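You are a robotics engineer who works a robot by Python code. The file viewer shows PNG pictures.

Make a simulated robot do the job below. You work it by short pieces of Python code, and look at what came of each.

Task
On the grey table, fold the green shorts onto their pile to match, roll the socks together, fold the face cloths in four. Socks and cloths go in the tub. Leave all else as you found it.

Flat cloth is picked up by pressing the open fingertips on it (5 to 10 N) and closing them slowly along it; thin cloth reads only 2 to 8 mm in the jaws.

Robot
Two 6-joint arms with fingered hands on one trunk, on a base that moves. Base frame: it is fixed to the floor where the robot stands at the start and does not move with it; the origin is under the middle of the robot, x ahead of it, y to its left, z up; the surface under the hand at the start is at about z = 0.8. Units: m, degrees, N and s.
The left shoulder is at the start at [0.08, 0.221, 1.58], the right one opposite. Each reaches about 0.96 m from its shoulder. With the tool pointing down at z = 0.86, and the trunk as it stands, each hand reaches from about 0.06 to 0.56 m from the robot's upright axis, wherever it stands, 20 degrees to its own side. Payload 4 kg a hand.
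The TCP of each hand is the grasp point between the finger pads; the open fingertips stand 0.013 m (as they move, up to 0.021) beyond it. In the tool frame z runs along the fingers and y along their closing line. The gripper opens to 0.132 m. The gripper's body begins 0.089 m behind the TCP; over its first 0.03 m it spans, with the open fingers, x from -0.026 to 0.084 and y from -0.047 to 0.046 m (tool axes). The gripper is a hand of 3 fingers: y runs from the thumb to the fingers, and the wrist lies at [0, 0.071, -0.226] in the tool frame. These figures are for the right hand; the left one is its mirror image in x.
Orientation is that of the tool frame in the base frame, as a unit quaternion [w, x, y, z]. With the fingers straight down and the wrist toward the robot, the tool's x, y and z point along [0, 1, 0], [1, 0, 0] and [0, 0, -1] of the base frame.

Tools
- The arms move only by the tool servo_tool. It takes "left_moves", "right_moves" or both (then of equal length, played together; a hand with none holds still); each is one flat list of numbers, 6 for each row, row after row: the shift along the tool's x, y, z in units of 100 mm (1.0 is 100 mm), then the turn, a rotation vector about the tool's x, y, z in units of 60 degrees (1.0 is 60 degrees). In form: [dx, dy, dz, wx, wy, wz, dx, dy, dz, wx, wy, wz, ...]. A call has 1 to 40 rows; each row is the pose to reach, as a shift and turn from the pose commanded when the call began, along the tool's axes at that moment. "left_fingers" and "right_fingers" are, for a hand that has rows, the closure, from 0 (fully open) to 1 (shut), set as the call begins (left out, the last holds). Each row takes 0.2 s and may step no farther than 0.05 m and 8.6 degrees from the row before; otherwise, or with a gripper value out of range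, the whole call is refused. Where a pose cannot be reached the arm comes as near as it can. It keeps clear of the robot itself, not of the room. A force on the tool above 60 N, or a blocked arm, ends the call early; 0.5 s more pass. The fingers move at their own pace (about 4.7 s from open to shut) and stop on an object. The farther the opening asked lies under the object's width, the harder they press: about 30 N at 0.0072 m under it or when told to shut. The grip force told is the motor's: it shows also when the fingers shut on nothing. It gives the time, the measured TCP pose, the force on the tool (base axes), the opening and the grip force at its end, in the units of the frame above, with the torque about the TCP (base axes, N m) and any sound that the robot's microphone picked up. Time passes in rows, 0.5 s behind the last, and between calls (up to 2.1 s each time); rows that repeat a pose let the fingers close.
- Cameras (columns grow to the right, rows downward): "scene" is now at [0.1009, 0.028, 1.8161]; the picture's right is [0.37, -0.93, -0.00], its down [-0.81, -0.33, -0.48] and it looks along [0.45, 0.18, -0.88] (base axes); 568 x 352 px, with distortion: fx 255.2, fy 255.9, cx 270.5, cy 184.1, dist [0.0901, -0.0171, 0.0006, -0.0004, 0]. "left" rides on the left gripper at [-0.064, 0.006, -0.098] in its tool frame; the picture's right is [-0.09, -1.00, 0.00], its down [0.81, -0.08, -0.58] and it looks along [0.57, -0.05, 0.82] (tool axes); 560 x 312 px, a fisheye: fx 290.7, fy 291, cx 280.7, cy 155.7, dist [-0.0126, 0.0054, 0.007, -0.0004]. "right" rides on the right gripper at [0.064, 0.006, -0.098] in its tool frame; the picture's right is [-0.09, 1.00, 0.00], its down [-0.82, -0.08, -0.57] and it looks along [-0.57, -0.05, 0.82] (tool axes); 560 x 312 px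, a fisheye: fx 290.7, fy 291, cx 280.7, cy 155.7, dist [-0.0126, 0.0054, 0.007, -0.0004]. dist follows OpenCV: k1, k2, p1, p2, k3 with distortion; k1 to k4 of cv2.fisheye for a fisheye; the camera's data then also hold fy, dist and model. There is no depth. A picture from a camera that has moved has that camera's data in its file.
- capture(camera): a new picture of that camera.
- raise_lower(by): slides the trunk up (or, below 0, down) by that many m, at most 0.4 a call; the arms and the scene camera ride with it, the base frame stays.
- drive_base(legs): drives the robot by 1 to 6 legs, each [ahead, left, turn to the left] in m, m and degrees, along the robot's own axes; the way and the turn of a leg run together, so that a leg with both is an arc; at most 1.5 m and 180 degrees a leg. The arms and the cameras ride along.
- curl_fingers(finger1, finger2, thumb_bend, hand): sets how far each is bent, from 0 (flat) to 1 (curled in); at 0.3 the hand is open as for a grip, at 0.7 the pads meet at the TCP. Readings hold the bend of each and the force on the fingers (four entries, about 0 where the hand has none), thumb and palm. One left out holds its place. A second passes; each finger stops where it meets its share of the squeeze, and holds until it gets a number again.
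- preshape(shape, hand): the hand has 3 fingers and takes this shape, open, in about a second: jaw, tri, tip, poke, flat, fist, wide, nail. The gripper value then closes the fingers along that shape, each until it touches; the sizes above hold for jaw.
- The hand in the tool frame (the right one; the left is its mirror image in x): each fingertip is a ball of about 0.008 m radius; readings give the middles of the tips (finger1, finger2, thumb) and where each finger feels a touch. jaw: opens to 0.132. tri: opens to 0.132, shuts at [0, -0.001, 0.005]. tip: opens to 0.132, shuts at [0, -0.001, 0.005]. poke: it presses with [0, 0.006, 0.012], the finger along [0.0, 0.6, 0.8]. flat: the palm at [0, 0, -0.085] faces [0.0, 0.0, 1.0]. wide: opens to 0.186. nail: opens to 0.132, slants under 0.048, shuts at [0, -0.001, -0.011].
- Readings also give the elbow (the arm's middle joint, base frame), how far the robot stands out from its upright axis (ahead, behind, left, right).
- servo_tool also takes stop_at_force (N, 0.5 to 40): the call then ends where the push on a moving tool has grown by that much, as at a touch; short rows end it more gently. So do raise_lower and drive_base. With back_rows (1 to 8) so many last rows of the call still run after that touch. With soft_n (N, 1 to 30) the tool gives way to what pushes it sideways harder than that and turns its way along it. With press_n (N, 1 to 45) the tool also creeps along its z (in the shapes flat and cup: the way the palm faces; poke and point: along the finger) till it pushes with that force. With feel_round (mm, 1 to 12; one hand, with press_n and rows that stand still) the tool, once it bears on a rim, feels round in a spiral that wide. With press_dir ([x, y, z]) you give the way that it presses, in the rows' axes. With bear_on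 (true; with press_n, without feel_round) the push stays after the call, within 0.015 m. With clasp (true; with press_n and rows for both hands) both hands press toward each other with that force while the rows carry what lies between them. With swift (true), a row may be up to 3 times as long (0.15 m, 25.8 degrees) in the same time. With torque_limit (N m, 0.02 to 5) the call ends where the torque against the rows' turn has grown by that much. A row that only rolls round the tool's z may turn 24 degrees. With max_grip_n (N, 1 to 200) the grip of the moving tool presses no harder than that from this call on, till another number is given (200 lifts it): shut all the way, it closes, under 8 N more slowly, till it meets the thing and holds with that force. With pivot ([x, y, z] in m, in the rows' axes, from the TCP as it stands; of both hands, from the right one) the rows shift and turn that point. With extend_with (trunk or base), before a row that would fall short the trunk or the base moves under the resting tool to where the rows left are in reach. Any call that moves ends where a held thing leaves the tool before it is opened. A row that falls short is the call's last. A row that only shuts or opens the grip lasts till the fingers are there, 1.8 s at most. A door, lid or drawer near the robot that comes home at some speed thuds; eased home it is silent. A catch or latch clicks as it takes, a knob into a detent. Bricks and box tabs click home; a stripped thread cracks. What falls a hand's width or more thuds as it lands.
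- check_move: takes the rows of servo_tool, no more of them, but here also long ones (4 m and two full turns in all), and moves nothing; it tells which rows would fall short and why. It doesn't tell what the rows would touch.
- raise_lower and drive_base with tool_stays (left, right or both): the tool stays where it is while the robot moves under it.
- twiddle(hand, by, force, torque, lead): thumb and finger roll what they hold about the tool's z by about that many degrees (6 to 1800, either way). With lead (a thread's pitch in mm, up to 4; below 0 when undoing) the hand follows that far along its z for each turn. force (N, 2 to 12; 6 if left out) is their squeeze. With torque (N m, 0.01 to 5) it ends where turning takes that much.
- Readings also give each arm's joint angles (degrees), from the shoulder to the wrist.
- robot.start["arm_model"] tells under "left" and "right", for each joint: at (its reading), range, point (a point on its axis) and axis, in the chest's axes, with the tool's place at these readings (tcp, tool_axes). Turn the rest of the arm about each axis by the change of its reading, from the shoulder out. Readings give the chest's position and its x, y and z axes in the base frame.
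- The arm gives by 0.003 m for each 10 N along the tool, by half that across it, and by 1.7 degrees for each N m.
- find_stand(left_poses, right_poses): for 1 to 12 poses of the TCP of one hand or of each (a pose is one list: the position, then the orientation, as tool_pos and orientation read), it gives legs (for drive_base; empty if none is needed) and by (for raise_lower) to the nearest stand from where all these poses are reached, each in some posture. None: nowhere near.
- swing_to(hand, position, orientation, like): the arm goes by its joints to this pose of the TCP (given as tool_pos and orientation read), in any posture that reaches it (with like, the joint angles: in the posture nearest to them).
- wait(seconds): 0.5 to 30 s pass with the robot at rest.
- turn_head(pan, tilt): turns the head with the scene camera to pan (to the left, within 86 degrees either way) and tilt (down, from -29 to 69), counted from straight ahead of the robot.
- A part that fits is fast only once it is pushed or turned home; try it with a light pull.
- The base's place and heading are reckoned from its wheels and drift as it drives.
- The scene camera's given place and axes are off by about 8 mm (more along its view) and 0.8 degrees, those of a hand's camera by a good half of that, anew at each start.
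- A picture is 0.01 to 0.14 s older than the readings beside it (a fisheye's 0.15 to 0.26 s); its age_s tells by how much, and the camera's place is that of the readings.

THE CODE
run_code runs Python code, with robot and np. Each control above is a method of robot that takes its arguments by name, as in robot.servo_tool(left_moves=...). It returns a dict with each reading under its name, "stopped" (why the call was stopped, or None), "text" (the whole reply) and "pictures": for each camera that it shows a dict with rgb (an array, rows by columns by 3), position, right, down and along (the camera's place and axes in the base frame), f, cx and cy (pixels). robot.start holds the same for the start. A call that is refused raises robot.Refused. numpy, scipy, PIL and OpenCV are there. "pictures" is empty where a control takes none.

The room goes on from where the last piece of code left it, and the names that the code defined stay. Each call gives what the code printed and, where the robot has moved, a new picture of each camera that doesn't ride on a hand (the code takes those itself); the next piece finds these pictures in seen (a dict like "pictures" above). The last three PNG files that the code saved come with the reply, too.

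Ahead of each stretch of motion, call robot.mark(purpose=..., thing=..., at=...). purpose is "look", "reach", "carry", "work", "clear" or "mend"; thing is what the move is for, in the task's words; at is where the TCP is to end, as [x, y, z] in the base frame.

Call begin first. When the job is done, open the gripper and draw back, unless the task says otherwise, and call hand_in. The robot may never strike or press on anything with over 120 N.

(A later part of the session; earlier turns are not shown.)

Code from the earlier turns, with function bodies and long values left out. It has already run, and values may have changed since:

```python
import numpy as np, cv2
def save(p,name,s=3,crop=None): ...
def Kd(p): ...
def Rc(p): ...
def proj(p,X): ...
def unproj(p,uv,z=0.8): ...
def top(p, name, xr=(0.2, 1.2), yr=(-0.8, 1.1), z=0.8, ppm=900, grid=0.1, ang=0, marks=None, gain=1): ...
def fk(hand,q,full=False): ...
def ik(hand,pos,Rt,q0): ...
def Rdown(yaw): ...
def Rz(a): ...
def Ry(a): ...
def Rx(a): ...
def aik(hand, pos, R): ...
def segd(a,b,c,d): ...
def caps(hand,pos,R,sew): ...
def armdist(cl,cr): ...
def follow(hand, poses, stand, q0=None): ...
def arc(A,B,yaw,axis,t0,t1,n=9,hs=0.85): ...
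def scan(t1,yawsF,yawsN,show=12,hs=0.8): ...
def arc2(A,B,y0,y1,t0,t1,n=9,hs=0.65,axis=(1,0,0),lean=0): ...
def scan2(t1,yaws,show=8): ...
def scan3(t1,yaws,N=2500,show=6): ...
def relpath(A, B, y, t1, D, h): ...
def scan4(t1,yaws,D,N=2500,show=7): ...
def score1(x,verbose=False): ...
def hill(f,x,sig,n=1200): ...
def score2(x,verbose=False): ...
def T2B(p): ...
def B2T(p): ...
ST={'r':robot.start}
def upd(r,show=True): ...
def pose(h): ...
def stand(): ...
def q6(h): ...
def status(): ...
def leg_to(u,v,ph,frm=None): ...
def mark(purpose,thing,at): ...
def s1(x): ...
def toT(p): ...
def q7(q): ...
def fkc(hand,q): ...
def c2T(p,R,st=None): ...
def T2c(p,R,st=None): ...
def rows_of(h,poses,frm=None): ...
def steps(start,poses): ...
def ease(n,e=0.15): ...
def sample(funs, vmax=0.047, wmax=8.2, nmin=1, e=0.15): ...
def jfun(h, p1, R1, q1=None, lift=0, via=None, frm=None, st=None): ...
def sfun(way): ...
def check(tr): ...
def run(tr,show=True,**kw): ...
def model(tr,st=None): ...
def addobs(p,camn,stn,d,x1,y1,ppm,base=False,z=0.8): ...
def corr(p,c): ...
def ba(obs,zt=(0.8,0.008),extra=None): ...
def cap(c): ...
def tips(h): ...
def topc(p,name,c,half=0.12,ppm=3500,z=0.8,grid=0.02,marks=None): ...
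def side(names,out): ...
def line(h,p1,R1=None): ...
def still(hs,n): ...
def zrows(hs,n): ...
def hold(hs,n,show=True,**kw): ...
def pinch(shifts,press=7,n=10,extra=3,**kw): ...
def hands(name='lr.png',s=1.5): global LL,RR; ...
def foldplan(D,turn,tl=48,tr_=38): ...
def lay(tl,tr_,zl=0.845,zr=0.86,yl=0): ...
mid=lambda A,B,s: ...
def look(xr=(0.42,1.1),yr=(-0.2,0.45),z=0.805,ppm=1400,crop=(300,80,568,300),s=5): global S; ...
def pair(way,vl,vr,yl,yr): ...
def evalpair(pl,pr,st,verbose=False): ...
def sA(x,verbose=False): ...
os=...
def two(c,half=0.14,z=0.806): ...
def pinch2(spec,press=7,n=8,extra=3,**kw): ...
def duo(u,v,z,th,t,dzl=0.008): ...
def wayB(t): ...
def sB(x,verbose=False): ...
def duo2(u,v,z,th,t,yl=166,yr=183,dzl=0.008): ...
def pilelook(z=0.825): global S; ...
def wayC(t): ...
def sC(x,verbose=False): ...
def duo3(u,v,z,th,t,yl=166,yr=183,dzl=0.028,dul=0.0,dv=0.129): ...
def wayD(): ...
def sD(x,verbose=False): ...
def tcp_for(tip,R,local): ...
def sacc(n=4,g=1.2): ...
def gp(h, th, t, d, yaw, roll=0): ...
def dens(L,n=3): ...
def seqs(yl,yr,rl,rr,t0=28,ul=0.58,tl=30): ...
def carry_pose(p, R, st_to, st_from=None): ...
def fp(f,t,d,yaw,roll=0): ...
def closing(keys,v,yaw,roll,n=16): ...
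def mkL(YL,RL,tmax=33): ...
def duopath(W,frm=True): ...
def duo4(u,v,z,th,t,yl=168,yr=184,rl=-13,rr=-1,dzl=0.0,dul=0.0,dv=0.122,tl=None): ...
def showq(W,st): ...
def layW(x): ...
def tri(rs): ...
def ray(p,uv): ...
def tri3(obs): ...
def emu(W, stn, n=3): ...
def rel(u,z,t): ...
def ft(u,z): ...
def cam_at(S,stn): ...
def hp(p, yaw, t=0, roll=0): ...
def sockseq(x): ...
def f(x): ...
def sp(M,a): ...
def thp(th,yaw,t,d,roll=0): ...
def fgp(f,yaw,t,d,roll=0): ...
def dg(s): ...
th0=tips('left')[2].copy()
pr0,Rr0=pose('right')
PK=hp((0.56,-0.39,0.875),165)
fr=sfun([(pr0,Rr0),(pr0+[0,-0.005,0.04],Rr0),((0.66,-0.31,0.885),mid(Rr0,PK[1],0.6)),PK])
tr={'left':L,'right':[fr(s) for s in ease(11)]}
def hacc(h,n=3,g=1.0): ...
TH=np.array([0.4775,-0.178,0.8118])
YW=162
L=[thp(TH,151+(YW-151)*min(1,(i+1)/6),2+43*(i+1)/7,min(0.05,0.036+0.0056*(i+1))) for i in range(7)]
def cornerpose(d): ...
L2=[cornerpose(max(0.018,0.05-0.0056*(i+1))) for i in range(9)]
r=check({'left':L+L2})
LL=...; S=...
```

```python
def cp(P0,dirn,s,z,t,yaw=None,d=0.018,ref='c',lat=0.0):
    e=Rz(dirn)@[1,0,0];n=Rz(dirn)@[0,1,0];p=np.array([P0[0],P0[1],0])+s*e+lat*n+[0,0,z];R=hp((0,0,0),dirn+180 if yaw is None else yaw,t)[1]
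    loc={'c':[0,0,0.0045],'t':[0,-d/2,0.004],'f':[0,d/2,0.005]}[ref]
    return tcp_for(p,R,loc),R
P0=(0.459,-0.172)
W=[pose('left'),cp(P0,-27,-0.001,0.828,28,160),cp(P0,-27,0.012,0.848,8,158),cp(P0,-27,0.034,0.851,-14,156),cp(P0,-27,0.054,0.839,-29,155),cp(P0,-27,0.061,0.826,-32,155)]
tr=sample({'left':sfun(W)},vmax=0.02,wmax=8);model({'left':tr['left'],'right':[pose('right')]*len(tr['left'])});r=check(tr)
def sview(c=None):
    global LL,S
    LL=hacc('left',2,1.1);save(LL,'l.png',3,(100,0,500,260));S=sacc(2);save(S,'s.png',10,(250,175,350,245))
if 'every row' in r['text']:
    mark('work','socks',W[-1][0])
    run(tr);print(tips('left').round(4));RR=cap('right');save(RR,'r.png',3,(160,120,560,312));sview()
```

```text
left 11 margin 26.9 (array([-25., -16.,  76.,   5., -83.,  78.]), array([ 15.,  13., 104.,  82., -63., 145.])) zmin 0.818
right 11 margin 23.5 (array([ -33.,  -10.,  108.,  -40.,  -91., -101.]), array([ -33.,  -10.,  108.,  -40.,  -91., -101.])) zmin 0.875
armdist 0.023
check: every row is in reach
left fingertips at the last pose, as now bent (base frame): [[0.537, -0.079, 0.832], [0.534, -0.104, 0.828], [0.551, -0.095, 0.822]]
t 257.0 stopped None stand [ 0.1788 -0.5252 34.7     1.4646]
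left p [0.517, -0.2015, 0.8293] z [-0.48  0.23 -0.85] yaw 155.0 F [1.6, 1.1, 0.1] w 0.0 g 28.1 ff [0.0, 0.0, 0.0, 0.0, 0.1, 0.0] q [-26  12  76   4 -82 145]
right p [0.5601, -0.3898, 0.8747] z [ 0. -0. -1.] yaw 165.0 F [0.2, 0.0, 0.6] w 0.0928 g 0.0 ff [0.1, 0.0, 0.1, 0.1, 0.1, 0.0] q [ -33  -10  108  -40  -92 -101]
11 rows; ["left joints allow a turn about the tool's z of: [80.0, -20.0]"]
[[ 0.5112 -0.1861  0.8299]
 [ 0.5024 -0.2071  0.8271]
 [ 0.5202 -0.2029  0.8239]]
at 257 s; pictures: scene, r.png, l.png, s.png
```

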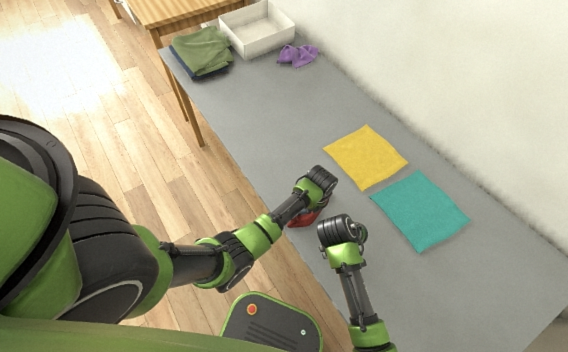

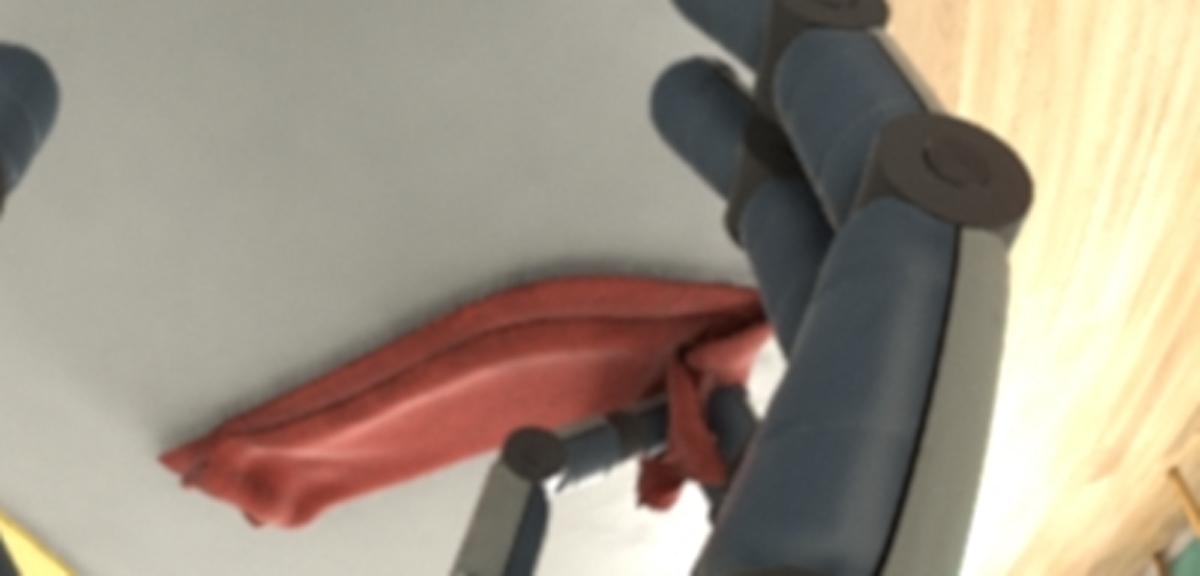

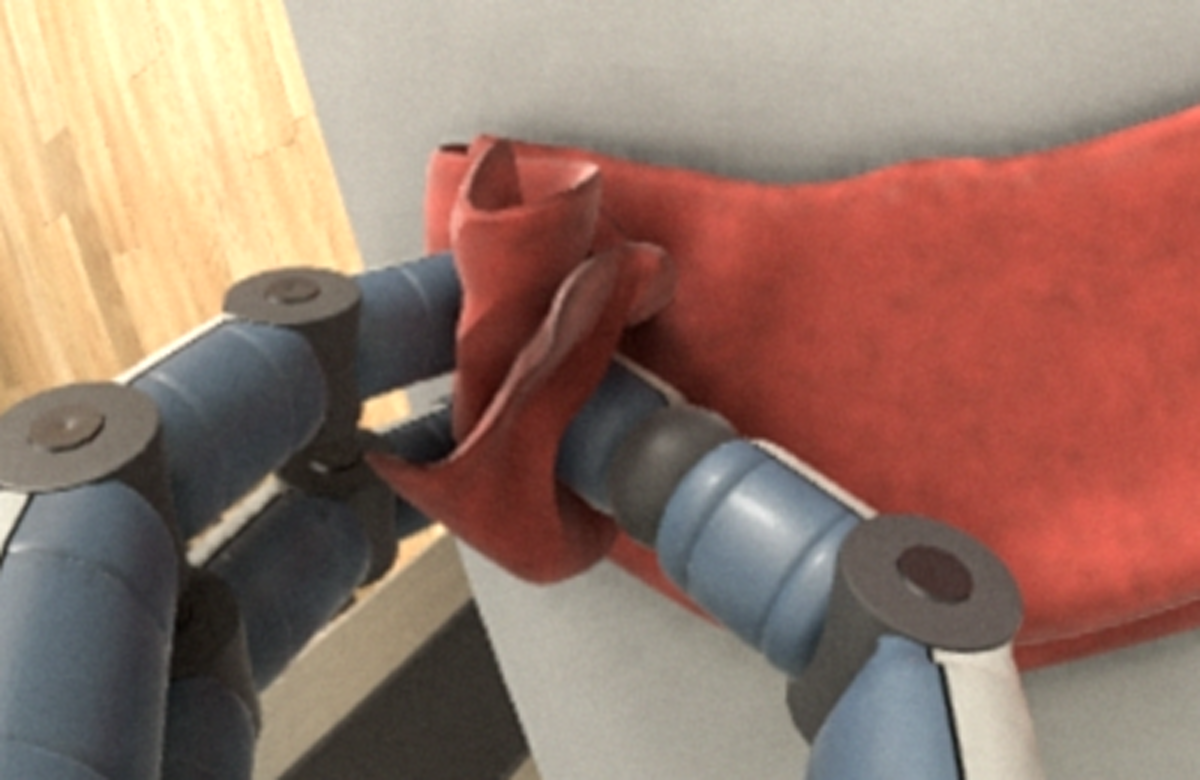

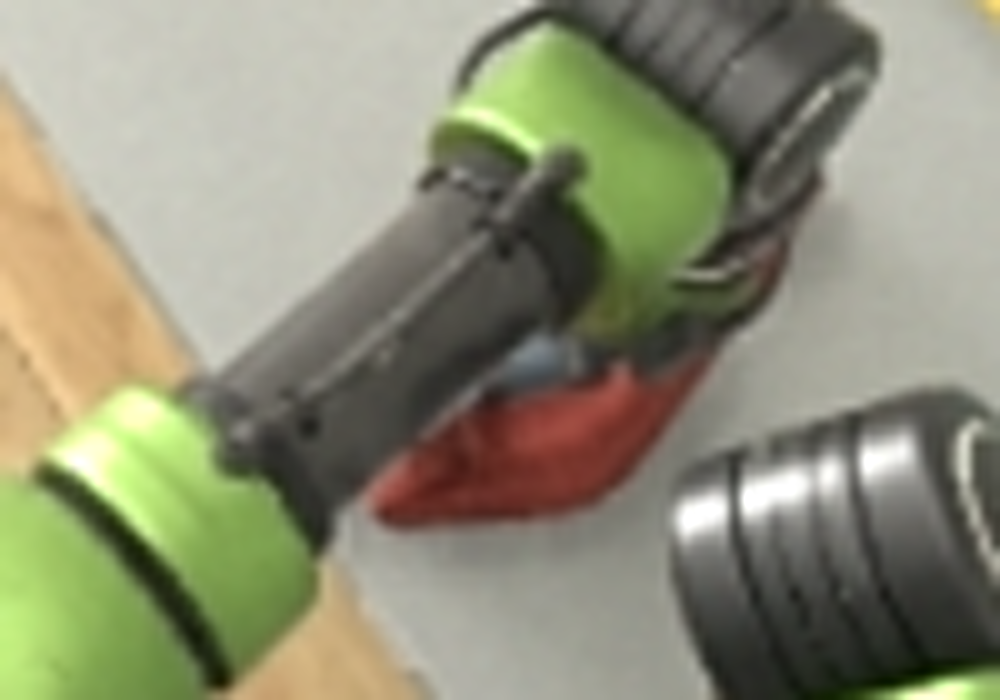

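```python
f0=tips('left')[:2].mean(0);print(f0)
L=[]
for i,(s,z,t) in enumerate([(0.001,0.8295,-25),(0.003,0.830,-17),(0.007,0.829,-9),(0.011,0.826,-1),(0.014,0.821,6),(0.015,0.8175,10),(0.015,0.8175,12),(0.013,0.826,12),(0.006,0.837,9),(-0.006,0.845,6),(-0.02,0.847,4),(-0.032,0.847,3)]):
    L.append(cp(f0,-27,s,z,t,155,min(0.078,0.018+0.0056*(i+0.5)),'f'))
model({'left':L});r=check({'left':L})
if 'every row' in r['text']:
    mark('work','socks',L[-1][0])
    run({'left':L},left_fingers=0.53);print(tips('left').round(4));sview();topc(LL,'a.png',(0.53,-0.2),half=0.09,ppm=5000,marks=tips('left'),z=0.808,grid=0.01)
```

```text
[ 0.5068 -0.1966  0.8285]
left 12 margin 29.3 (array([-23.,  -5.,  81.,   9., -78., 117.]), array([-11.,   9.,  99.,  45., -56., 143.])) zmin 0.827
check: every row is in reach
left fingertips at the last pose, as now bent (base frame): [[0.535, -0.078, 0.848], [0.533, -0.102, 0.847], [0.549, -0.093, 0.851]]
t 259.9 stopped None stand [ 0.1788 -0.5252 34.7     1.4645]
left p [0.5136, -0.1978, 0.8542] z [ 0.05 -0.03 -1.  ] yaw 154.9 F [1.1, -0.2, 0.1] w 0.0626 g 0.1 ff [0.1, 0.0, 0.0, 0.0, 0.0, 0.0] q [-11  -5 100  34 -67 126]
right p [0.5601, -0.3895, 0.8747] z [ 0. -0. -1.] yaw 165.0 F [0.2, -0.1, 0.7] w 0.0928 g 0.1 ff [0.0, 0.1, 0.0, 0.1, 0.1, 0.0] q [ -33  -10  108  -40  -92 -101]
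12 rows; ["left joints allow a turn about the tool's z of: [80.0, -30.0]"]
[[ 0.4837 -0.1703  0.847 ]
 [ 0.4736 -0.1922  0.8473]
 [ 0.5495 -0.2153  0.852 ]]
at 260 s; pictures: scene, l.png, s.png, a.png
```

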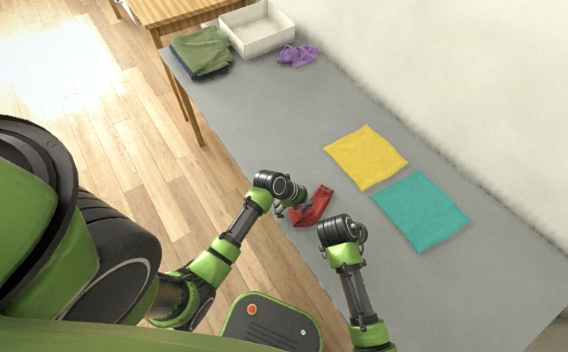

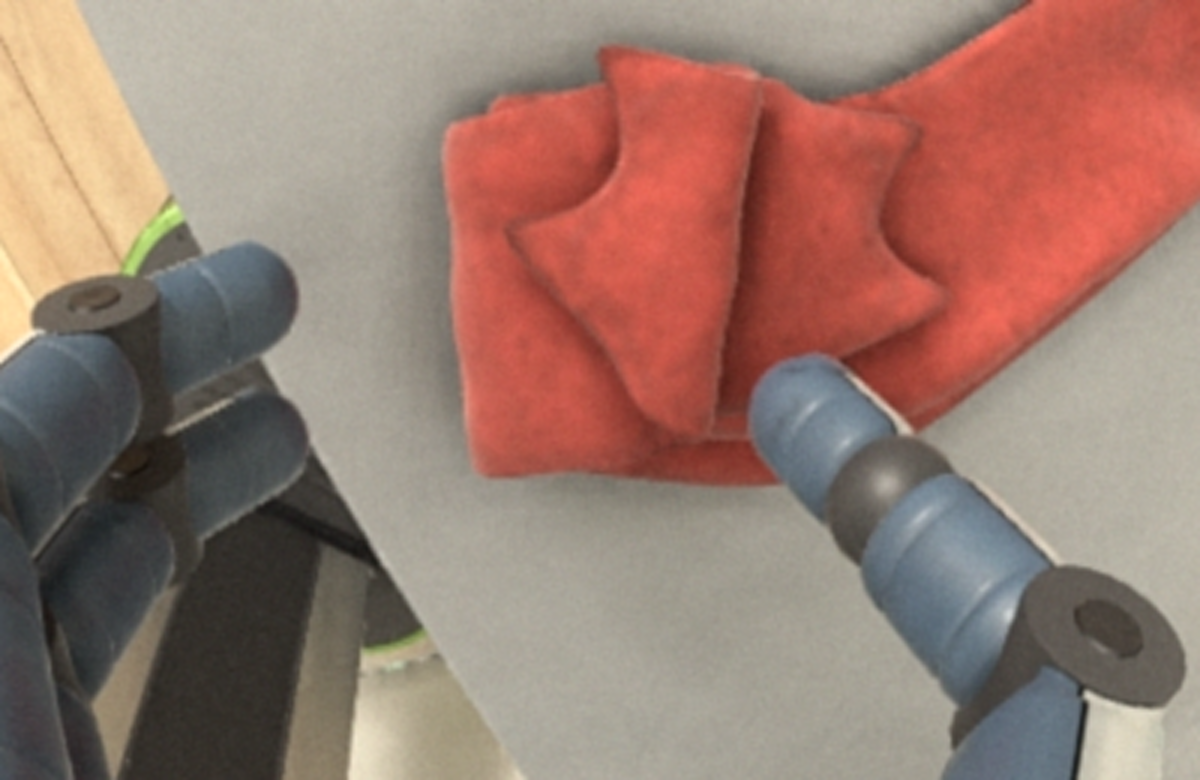

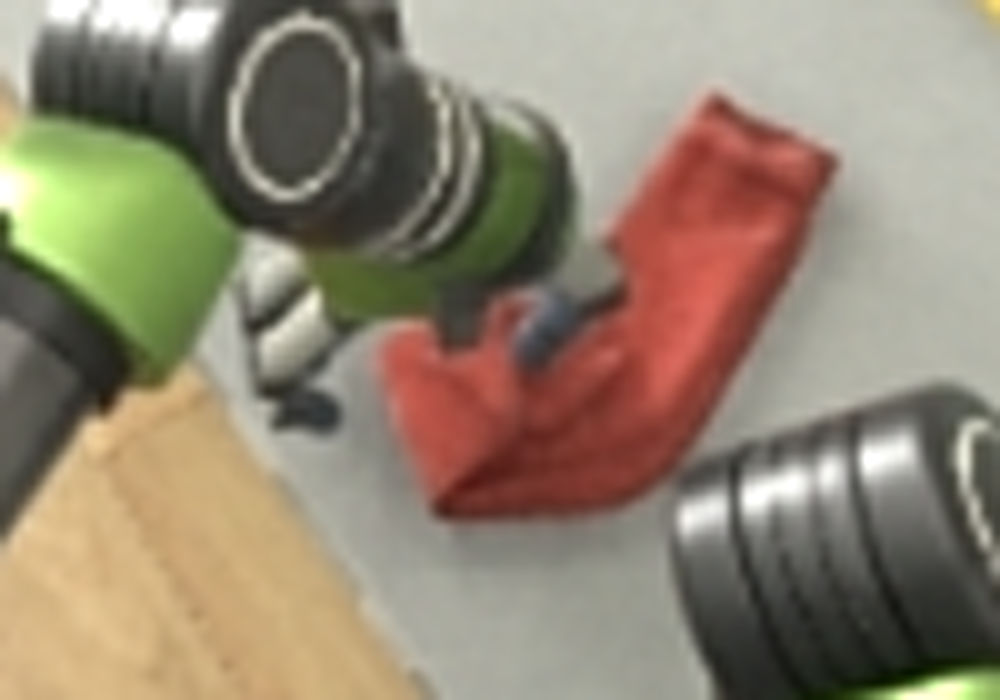

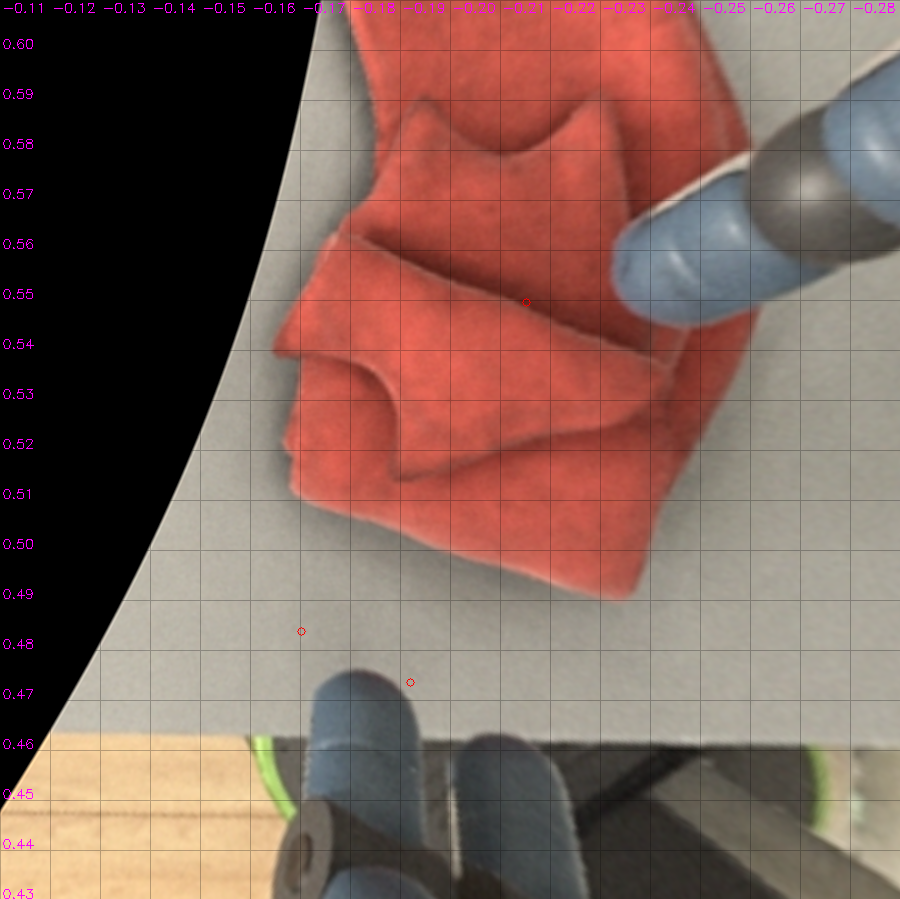

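```python
top(S,'t.png',xr=(0.44,0.76),yr=(-0.34,-0.08),ppm=3000,grid=0.02,z=0.805)
RR=cap('right');top(RR,'a.png',xr=(0.44,0.76),yr=(-0.34,-0.08),ppm=3000,grid=0.02,z=0.805);side(['t.png','a.png'],'ab.png');os.remove('a.png');os.remove('t.png')
F0=np.array([0.487,-0.199,0.8105])
pl=[fgp(F0,167,-3,0.088),fgp(F0,167,-5,0.03),hp((0.52,-0.205,0.83),167,-25)]
for yaw in(150,175,200,225):
    for t in(-15,0,12):
        for rl in(0,20,35):
            R=hp((0,0,0),yaw,t,rl)[1];pr=(np.array([0.675,-0.195,0.818]),R)
            N=follow('left',pl,stand(),q6('left'));F=follow('right',[pr],stand(),q6('right'))
            if F[1] is None: continue
            print(yaw,t,rl,round(F[0]),[round(armdist(caps('right',*F[2][0]),caps('left',*b)),3) for b in N[2]],end=' | ')
    print()
```

```text
150 -15 0 21 [np.float64(0.057), np.float64(0.076), np.float64(-0.019)] | 150 -15 20 44 [np.float64(0.033), np.float64(0.055), np.float64(-0.023)] | 150 -15 35 51 [np.float64(0.02), np.float64(0.04), np.float64(-0.015)] | 150 0 0 16 [np.float64(0.009), np.float64(0.027), np.float64(-0.069)] | 150 0 20 41 [np.float64(-0.019), np.float64(-0.0), np.float64(-0.081)] | 150 0 35 47 [np.float64(-0.024), np.float64(-0.008), np.float64(-0.047)] | 150 12 0 0 [np.float64(-0.025), np.float64(-0.008), np.float64(-0.082)] | 150 12 20 34 [np.float64(-0.064), np.float64(-0.045), np.float64(-0.091)] | 150 12 35 41 [np.float64(-0.055), np.float64(-0.045), np.float64(-0.066)] | 
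175 -15 0 23 [np.float64(0.056), np.float64(0.075), np.float64(-0.019)] | 175 -15 20 43 [np.float64(0.057), np.float64(0.08), np.float64(0.01)] | 175 -15 35 38 [np.float64(0.06), np.float64(0.083), np.float64(0.028)] | 175 0 0 30 [np.float64(0.004), np.float64(0.022), np.float64(-0.07)] | 175 0 20 47 [np.float64(0.014), np.float64(0.032), np.float64(-0.038)] | 175 0 35 33 [np.float64(0.027), np.float64(0.048), np.float64(-0.001)] | 175 12 0 29 [np.float64(-0.037), np.float64(-0.02), np.float64(-0.079)] | 175 12 20 47 [np.float64(-0.024), np.float64(-0.008), np.float64(-0.056)] | 175 12 35 33 [np.float64(0.003), np.float64(0.022), np.float64(-0.021)] | 
200 -15 0 24 [np.float64(0.057), np.float64(0.076), np.float64(-0.018)] | 200 -15 20 32 [np.float64(0.076), np.float64(0.101), np.float64(0.036)] | 200 -15 35 26 [np.float64(0.082), np.float64(0.109), np.float64(0.057)] | 200 0 0 38 [np.float64(0.014), np.float64(0.033), np.float64(-0.05)] | 200 0 20 36 [np.float64(0.044), np.float64(0.067), np.float64(0.006)] | 200 0 35 24 [np.float64(0.066), np.float64(0.09), np.float64(0.034)] | 200 12 0 43 [np.float64(-0.027), np.float64(-0.008), np.float64(-0.082)] | 200 12 20 26 [np.float64(0.02), np.float64(0.042), np.float64(-0.012)] | 200 12 35 11 [np.float64(0.049), np.float64(0.073), np.float64(0.019)] | 
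225 -15 0 7 [np.float64(0.059), np.float64(0.078), np.float64(-0.015)] | 225 -15 20 -2 [np.float64(0.083), np.float64(0.109), np.float64(0.051)] | 225 -15 35 21 [np.float64(0.085), np.float64(0.112), np.float64(0.071)] | 225 0 0 11 [np.float64(0.028), np.float64(0.05), np.float64(-0.027)] | 225 0 20 -6 [np.float64(0.066), np.float64(0.091), np.float64(0.032)] | 225 0 35 29 [np.float64(0.082), np.float64(0.109), np.float64(0.058)] | 225 12 0 19 [np.float64(0.006), np.float64(0.028), np.float64(-0.033)] | 225 12 20 8 [np.float64(0.052), np.float64(0.077), np.float64(0.018)] | 225 12 35 28 [np.float64(0.08), np.float64(0.105), np.float64(0.048)] |
at 260 s; pictures: ab.png
```

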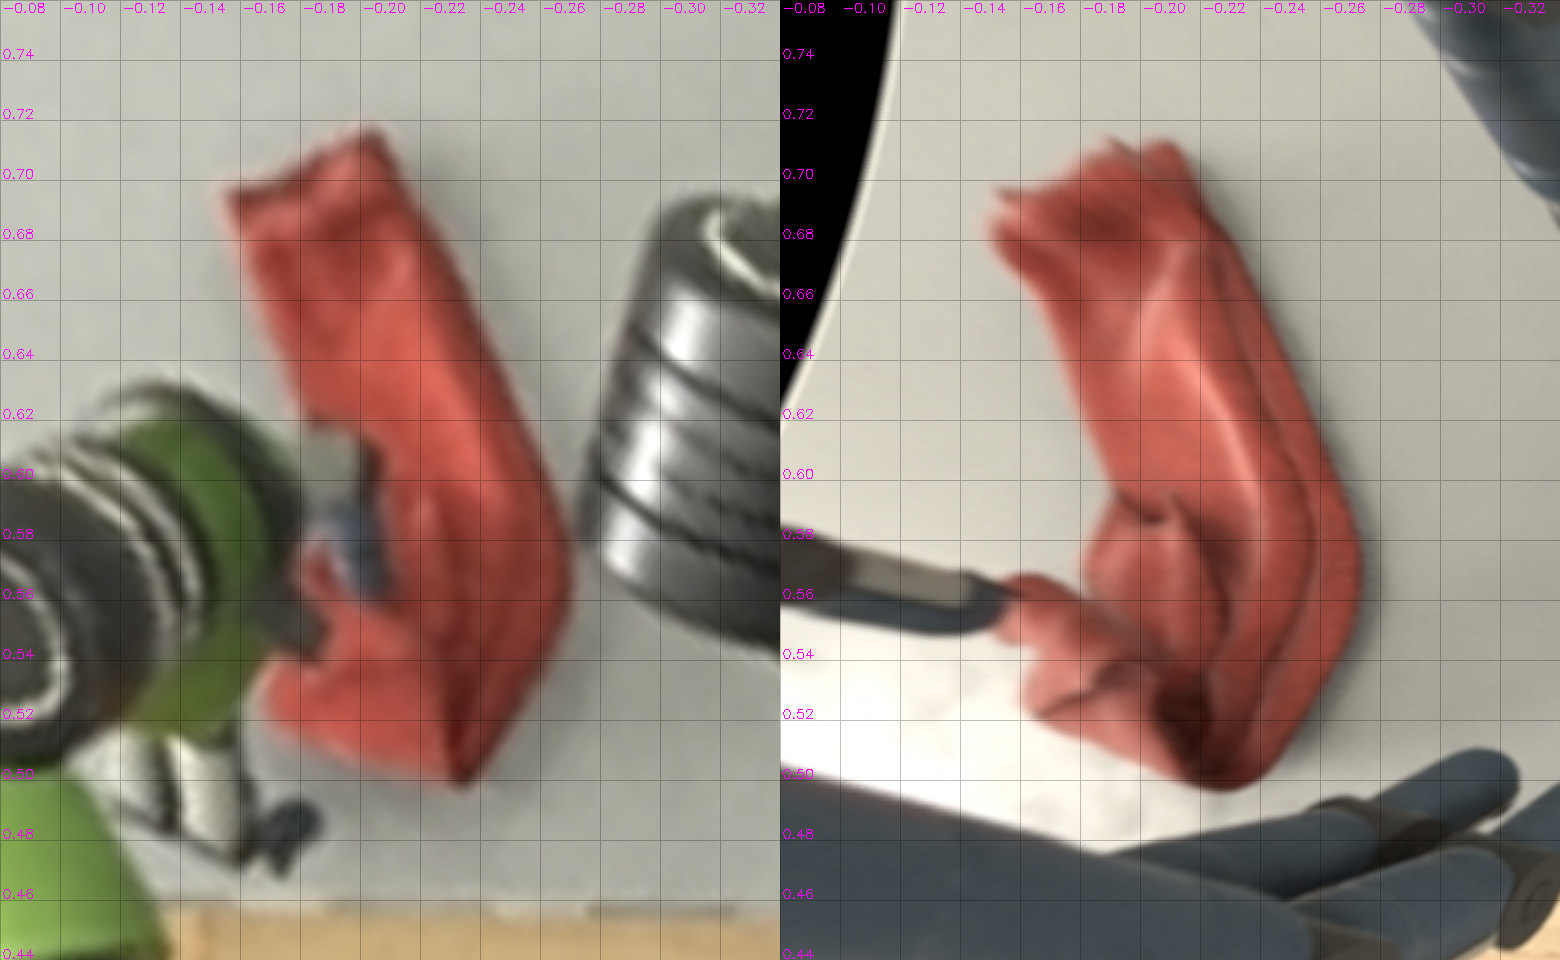

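```python
PIN=thp((0.682,-0.196,0.8125),200,-15,0.04,25)
F0=np.array([0.487,-0.198,0.8125])
St=fgp(F0,172,1,0.105)
pr0,Rr0=pose('right')
fr=sfun([(pr0,Rr0),((0.65,-0.29,0.885),mid(Rr0,PIN[1],0.55)),(PIN[0]+[0.005,-0.015,0.035],PIN[1]),PIN])
fl=sfun([pose('left'),(St[0]+[0,0,0.04],St[1]),(St[0]+[0,0,0.028],St[1]),St])
tr=sample({'left':fl,'right':fr},nmin=13);model(tr);r=check(tr)
if 'every row' in r['text']:
    mark('work','socks',St[0])
    run(tr,left_fingers=0.33,right_fingers=0.82);print(tips('left').round(4),tips('right').round(4))
    RR=cap('right');save(RR,'r.png',2.5);sview()
```

```text
left 13 margin 21.6 (array([-18.,  -4.,  91.,  19., -66., 127.]), array([-12.,  -2.,  99.,  33., -52., 150.])) zmin 0.818
right 13 margin 25.4 (array([ -31.,   -8.,   65.,  -38.,  -90., -142.]), array([ -13.,   18.,  107.,    6.,  -50., -103.])) zmin 0.821
armdist 0.064
check: every row is in reach
left fingertips at the last pose, as now bent (base frame): [[0.529, -0.085, 0.813], [0.531, -0.109, 0.812], [0.609, -0.092, 0.815]]
right fingertips at the last pose, as now bent (base frame): [[0.65, -0.103, 0.825], [0.641, -0.083, 0.835], [0.736, -0.039, 0.803]]
t 263.0 stopped None stand [ 0.1788 -0.5252 34.7     1.4646]
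left p [0.5385, -0.2055, 0.818] z [ 0.02 -0.   -1.  ] yaw 172.1 F [2.0, 0.0, 0.7] w 0.0888 g 0.0 ff [0.1, 0.0, 0.0, 0.0, 0.1, 0.0] q [-18  -3  92  20 -52 148]
right p [0.6662, -0.2037, 0.8224] z [-0.36  0.32 -0.88] yaw -160.1 F [0.5, -1.8, 4.4] w 0.0246 g 0.1 ff [0.0, 0.0, 0.1, 0.1, 0.1, 0.0] q [ -15   17   66    5  -50 -140]
13 rows; ["left joints allow a turn about the tool's z of: [110.0, -10.0]", "right joints allow a turn about the tool's z of: [90.0, -20.0]"]
[[ 0.4878 -0.186   0.8118]
 [ 0.4851 -0.21    0.8127]
 [ 0.5914 -0.2132  0.8145]] [[ 0.6488 -0.2198  0.8177]
 [ 0.6432 -0.198   0.8283]
 [ 0.6833 -0.1959  0.8135]]
at 263 s; pictures: scene, r.png, l.png, s.png
```

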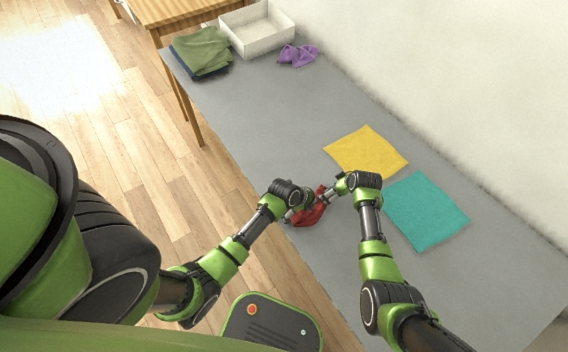

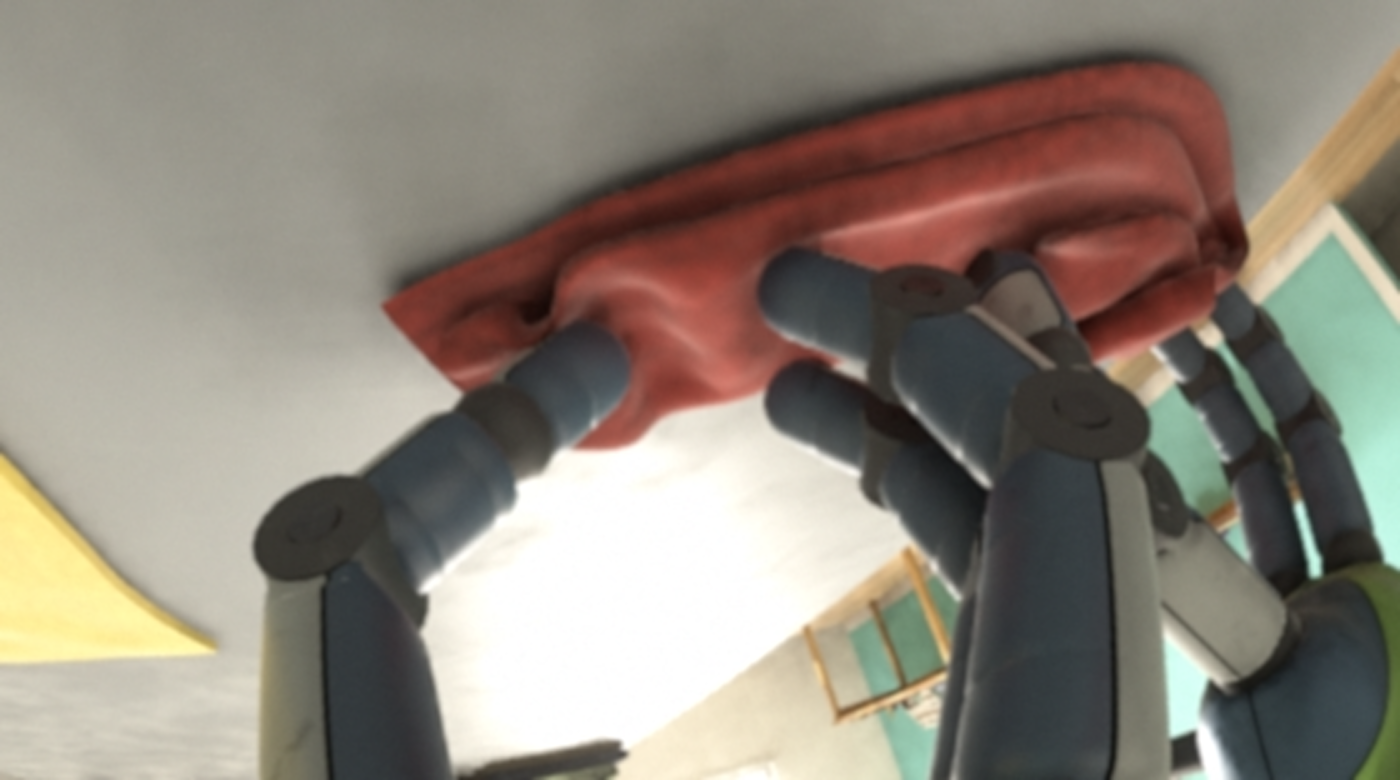

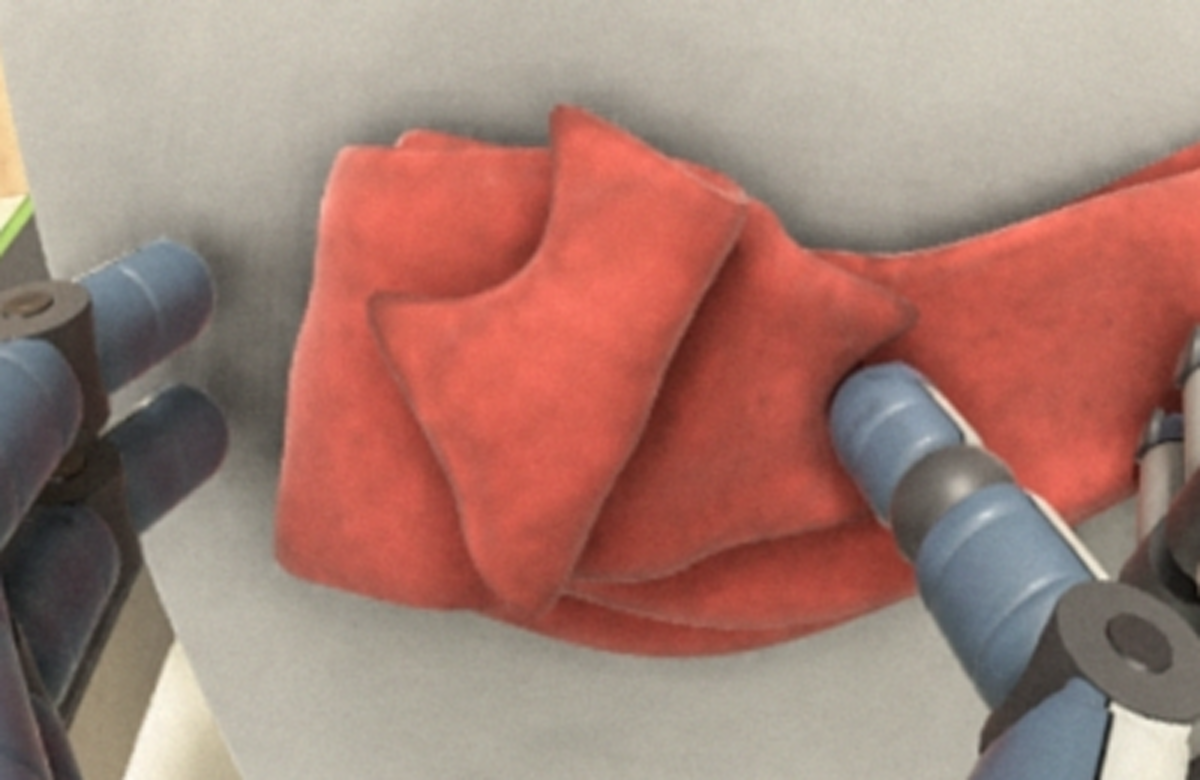

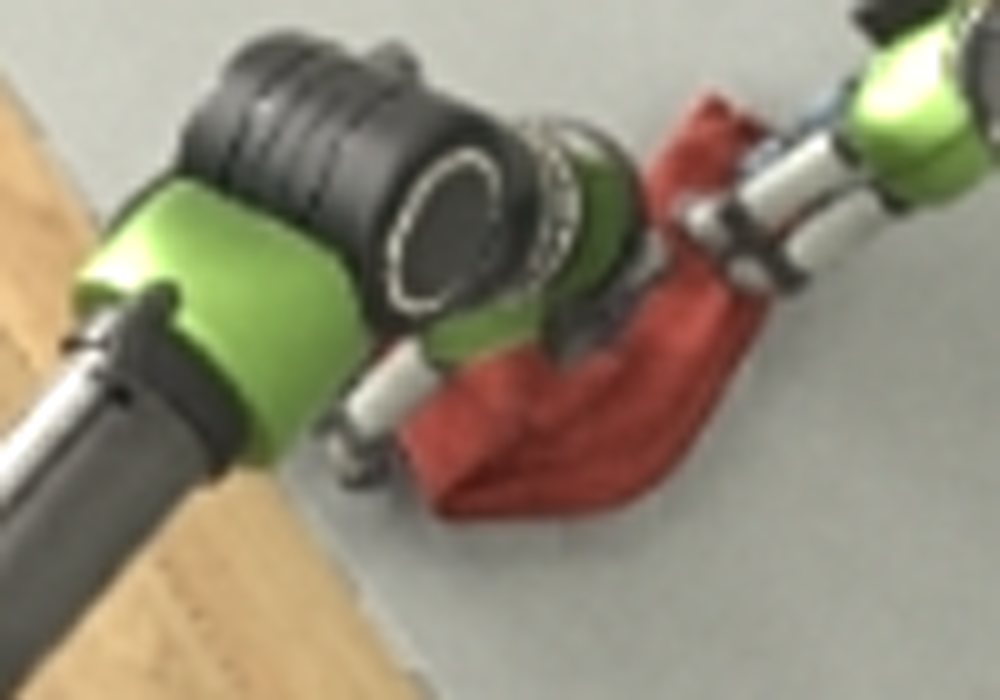

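```python
L=[]
for i in range(13):
    d=max(0.04,0.105-0.0056*(i+1));k=(0.105-d)/0.065
    L.append(fgp(F0+[0.007*k,-0.001*k,0],172-4*k,1+1.5*k,d))
r=check({'left':L})
if 'every row' in r['text']:
    mark('work','socks',L[-1][0])
    run({'left':L},left_fingers=0.82);print(tips('left').round(4))
    RR=cap('right');save(RR,'r.png',5,(330,0,560,200));sview()
```

```text
check: every row is in reach
left fingertips at the last pose, as now bent (base frame): [[0.492, -0.085, 0.811], [0.492, -0.109, 0.811], [0.597, -0.097, 0.817]]
t 266.1 stopped None stand [ 0.1788 -0.5252 34.7     1.4646]
left p [0.5138, -0.2032, 0.819] z [ 0.04 -0.01 -1.  ] yaw 168.2 F [3.6, 0.5, 0.7] w 0.0239 g 0.0 ff [0.0, 0.0, 0.0, 0.1, 0.0, 0.0] q [-15  -7  95  26 -54 139]
right p [0.6651, -0.2033, 0.8226] z [-0.36  0.32 -0.88] yaw -160.1 F [-3.0, -3.6, 6.7] w 0.0241 g 0.2 ff [0.0, 0.0, 0.0, 0.1, 0.0, 0.1] q [ -15   17   66    5  -50 -140]
13 rows; ["left joints allow a turn about the tool's z of: [110.0, -20.0]"]
[[ 0.497  -0.1869  0.8136]
 [ 0.492  -0.2112  0.8131]
 [ 0.5354 -0.208   0.8162]]
at 269 s; pictures: scene, r.png, l.png, s.png
```

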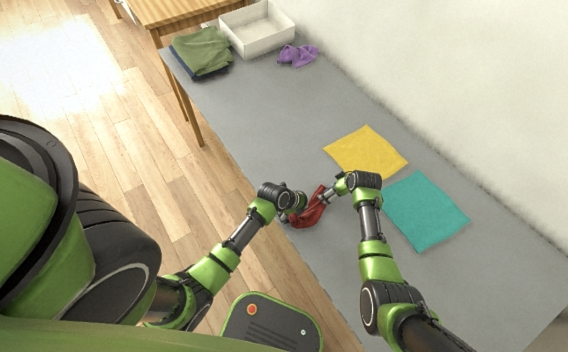

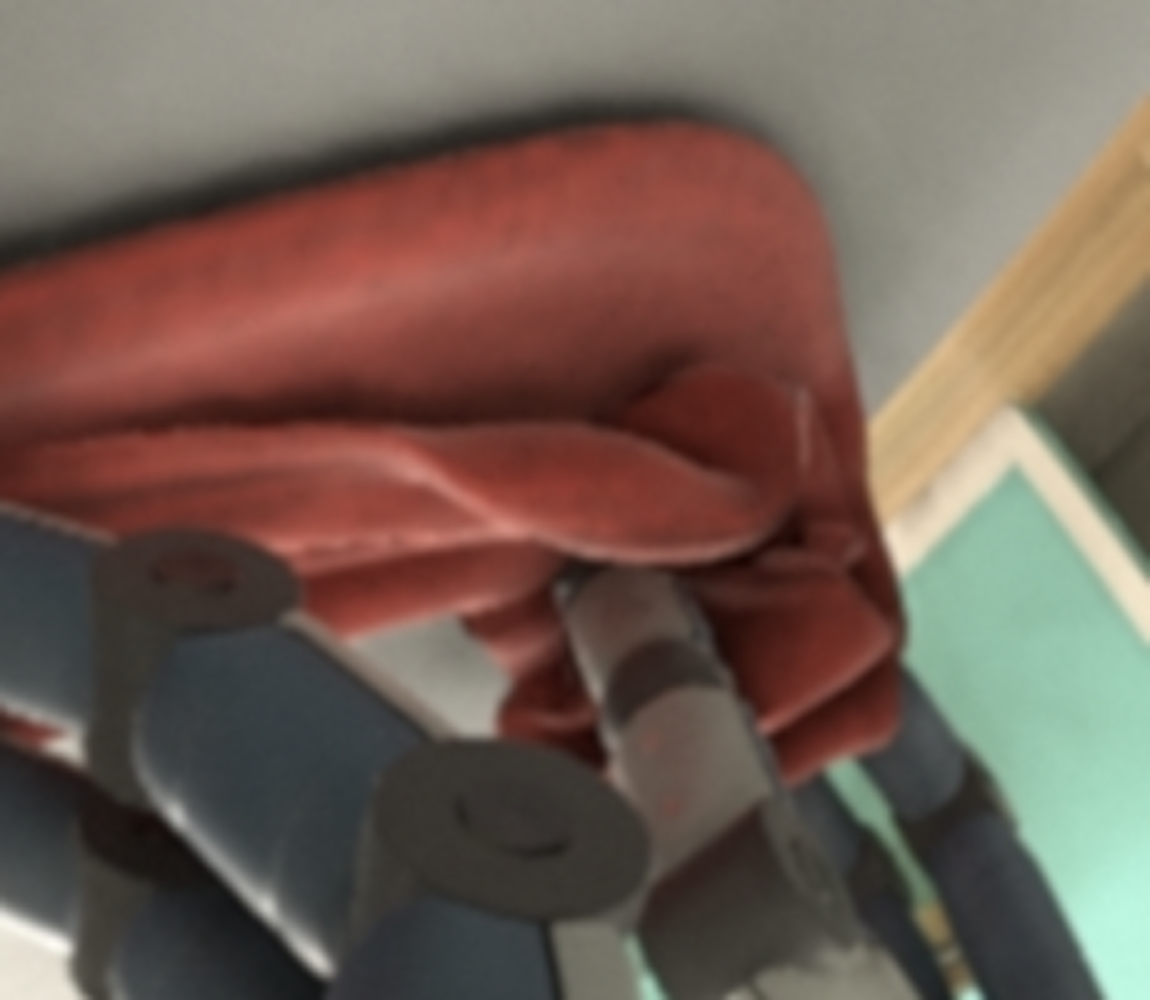

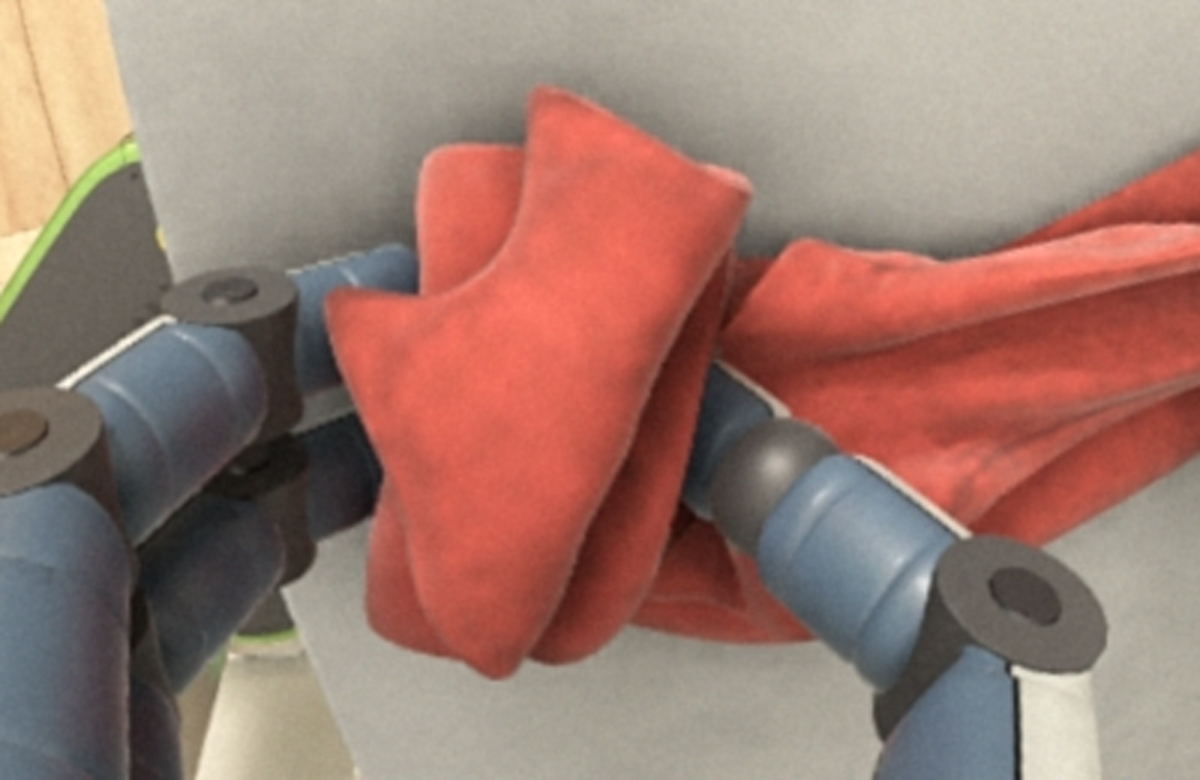

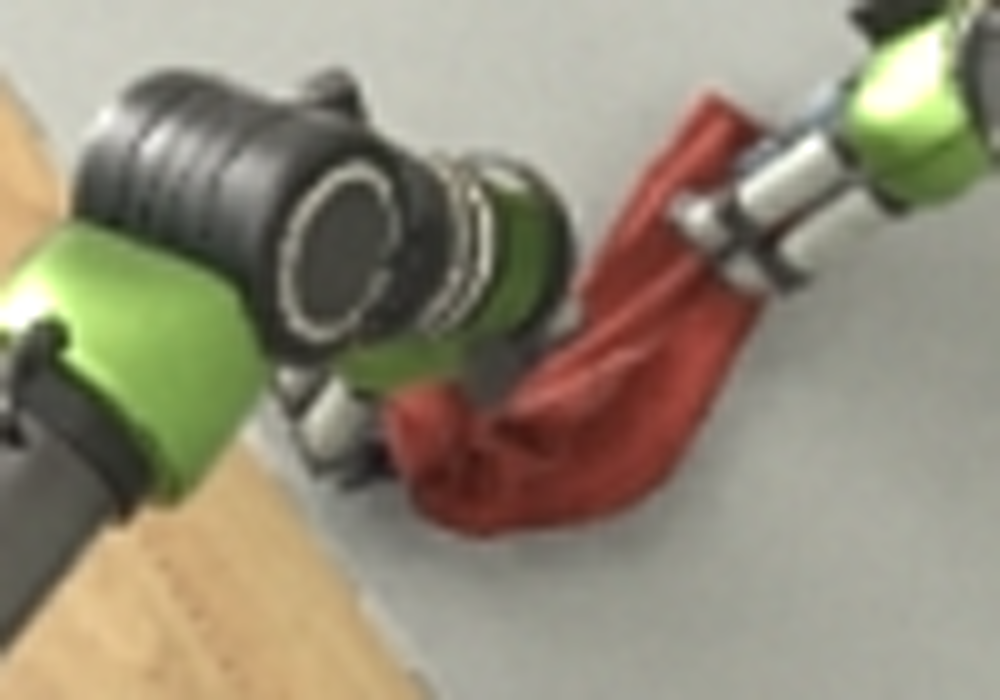

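```python
f0=tips('left')[:2].mean(0)
K=[(0.0,0.818,8),(0.001,0.826,13),(0.005,0.834,14),(0.012,0.840,13),(0.021,0.843,11),(0.031,0.842,9),(0.041,0.839,8),(0.051,0.834,8),(0.059,0.829,9),(0.063,0.826,10),(0.063,0.834,9),(0.058,0.848,7),(0.046,0.858,5),(0.03,0.861,3),(0.018,0.861,2)]
L=[cp(f0,-9,s,z,t,168+8*min(1,i/12),min(0.072,0.04+0.0056*(i+0.5)),'f') for i,(s,z,t) in enumerate(K)]
pr0,Rr0=pose('right');PK=hp((0.555,-0.355,0.855),180,0,12)
fr=sfun([(pr0,Rr0),(pr0+[0.01,-0.025,0.035],Rr0),((0.65,-0.32,0.87),mid(Rr0,PK[1],0.5)),PK])
Rr=[fr(s) for s in ease(10)]+[PK]*5
tr={'left':L,'right':Rr};model(tr);r=check(tr)
if 'every row' in r['text']:
    mark('work','socks',L[9][0])
    run(tr,left_fingers=0.575,right_fingers=0.3);print(tips('left').round(4))
    RR=hacc('right',2,1.1);save(RR,'r.png',4,(130,80,430,312));sview();topc(LL,'a.png',(0.57,-0.2),half=0.09,ppm=5000,marks=tips('left'),z=0.815,grid=0.01);side(['l.png','a.png'],'la.png');os.remove('l.png');os.remove('a.png')
```

```text
left 15 margin 15.8 (array([-20., -11.,  89.,  16., -57., 130.]), array([-11.,   1., 100.,  38., -44., 156.])) zmin 0.826
right 15 margin 29.1 (array([ -31.,  -14.,   67.,  -34.,  -69., -143.]), array([ -11.,   17.,  108.,    6.,  -51., -104.])) zmin 0.831
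armdist 0.071
check: every row is in reach
left fingertips at the last pose, as now bent (base frame): [[0.556, -0.082, 0.861], [0.559, -0.106, 0.861], [0.598, -0.088, 0.864]]
right fingertips at the last pose, as now bent (base frame): [[0.598, -0.252, 0.846], [0.593, -0.229, 0.851], [0.636, -0.233, 0.85]]
t 272.4 stopped None stand [ 0.1788 -0.5252 34.7     1.4645]
left p [0.5477, -0.2043, 0.8669] z [ 0.04 -0.   -1.  ] yaw 175.8 F [1.0, 0.2, 0.8] w 0.0561 g 0.0 ff [0.0, 0.0, 0.0, 0.0, 0.0, 0.0] q [-18  -3 100  16 -57 156]
right p [0.5556, -0.3556, 0.8533] z [-0.01  0.21 -0.98] yaw -179.9 F [0.2, -0.5, 0.4] w 0.093 g 0.1 ff [0.0, 0.0, 0.0, 0.1, 0.0, 0.0] q [ -32  -15  108  -34  -69 -104]
15 rows; ["left joints allow a turn about the tool's z of: [100.0, -10.0]", "right joints allow a turn about the tool's z of: [70.0, -50.0]"]
[[ 0.5124 -0.1897  0.8609]
 [ 0.5108 -0.2128  0.8613]
 [ 0.5846 -0.2068  0.8641]]
at 272 s; pictures: scene, r.png, s.png
```

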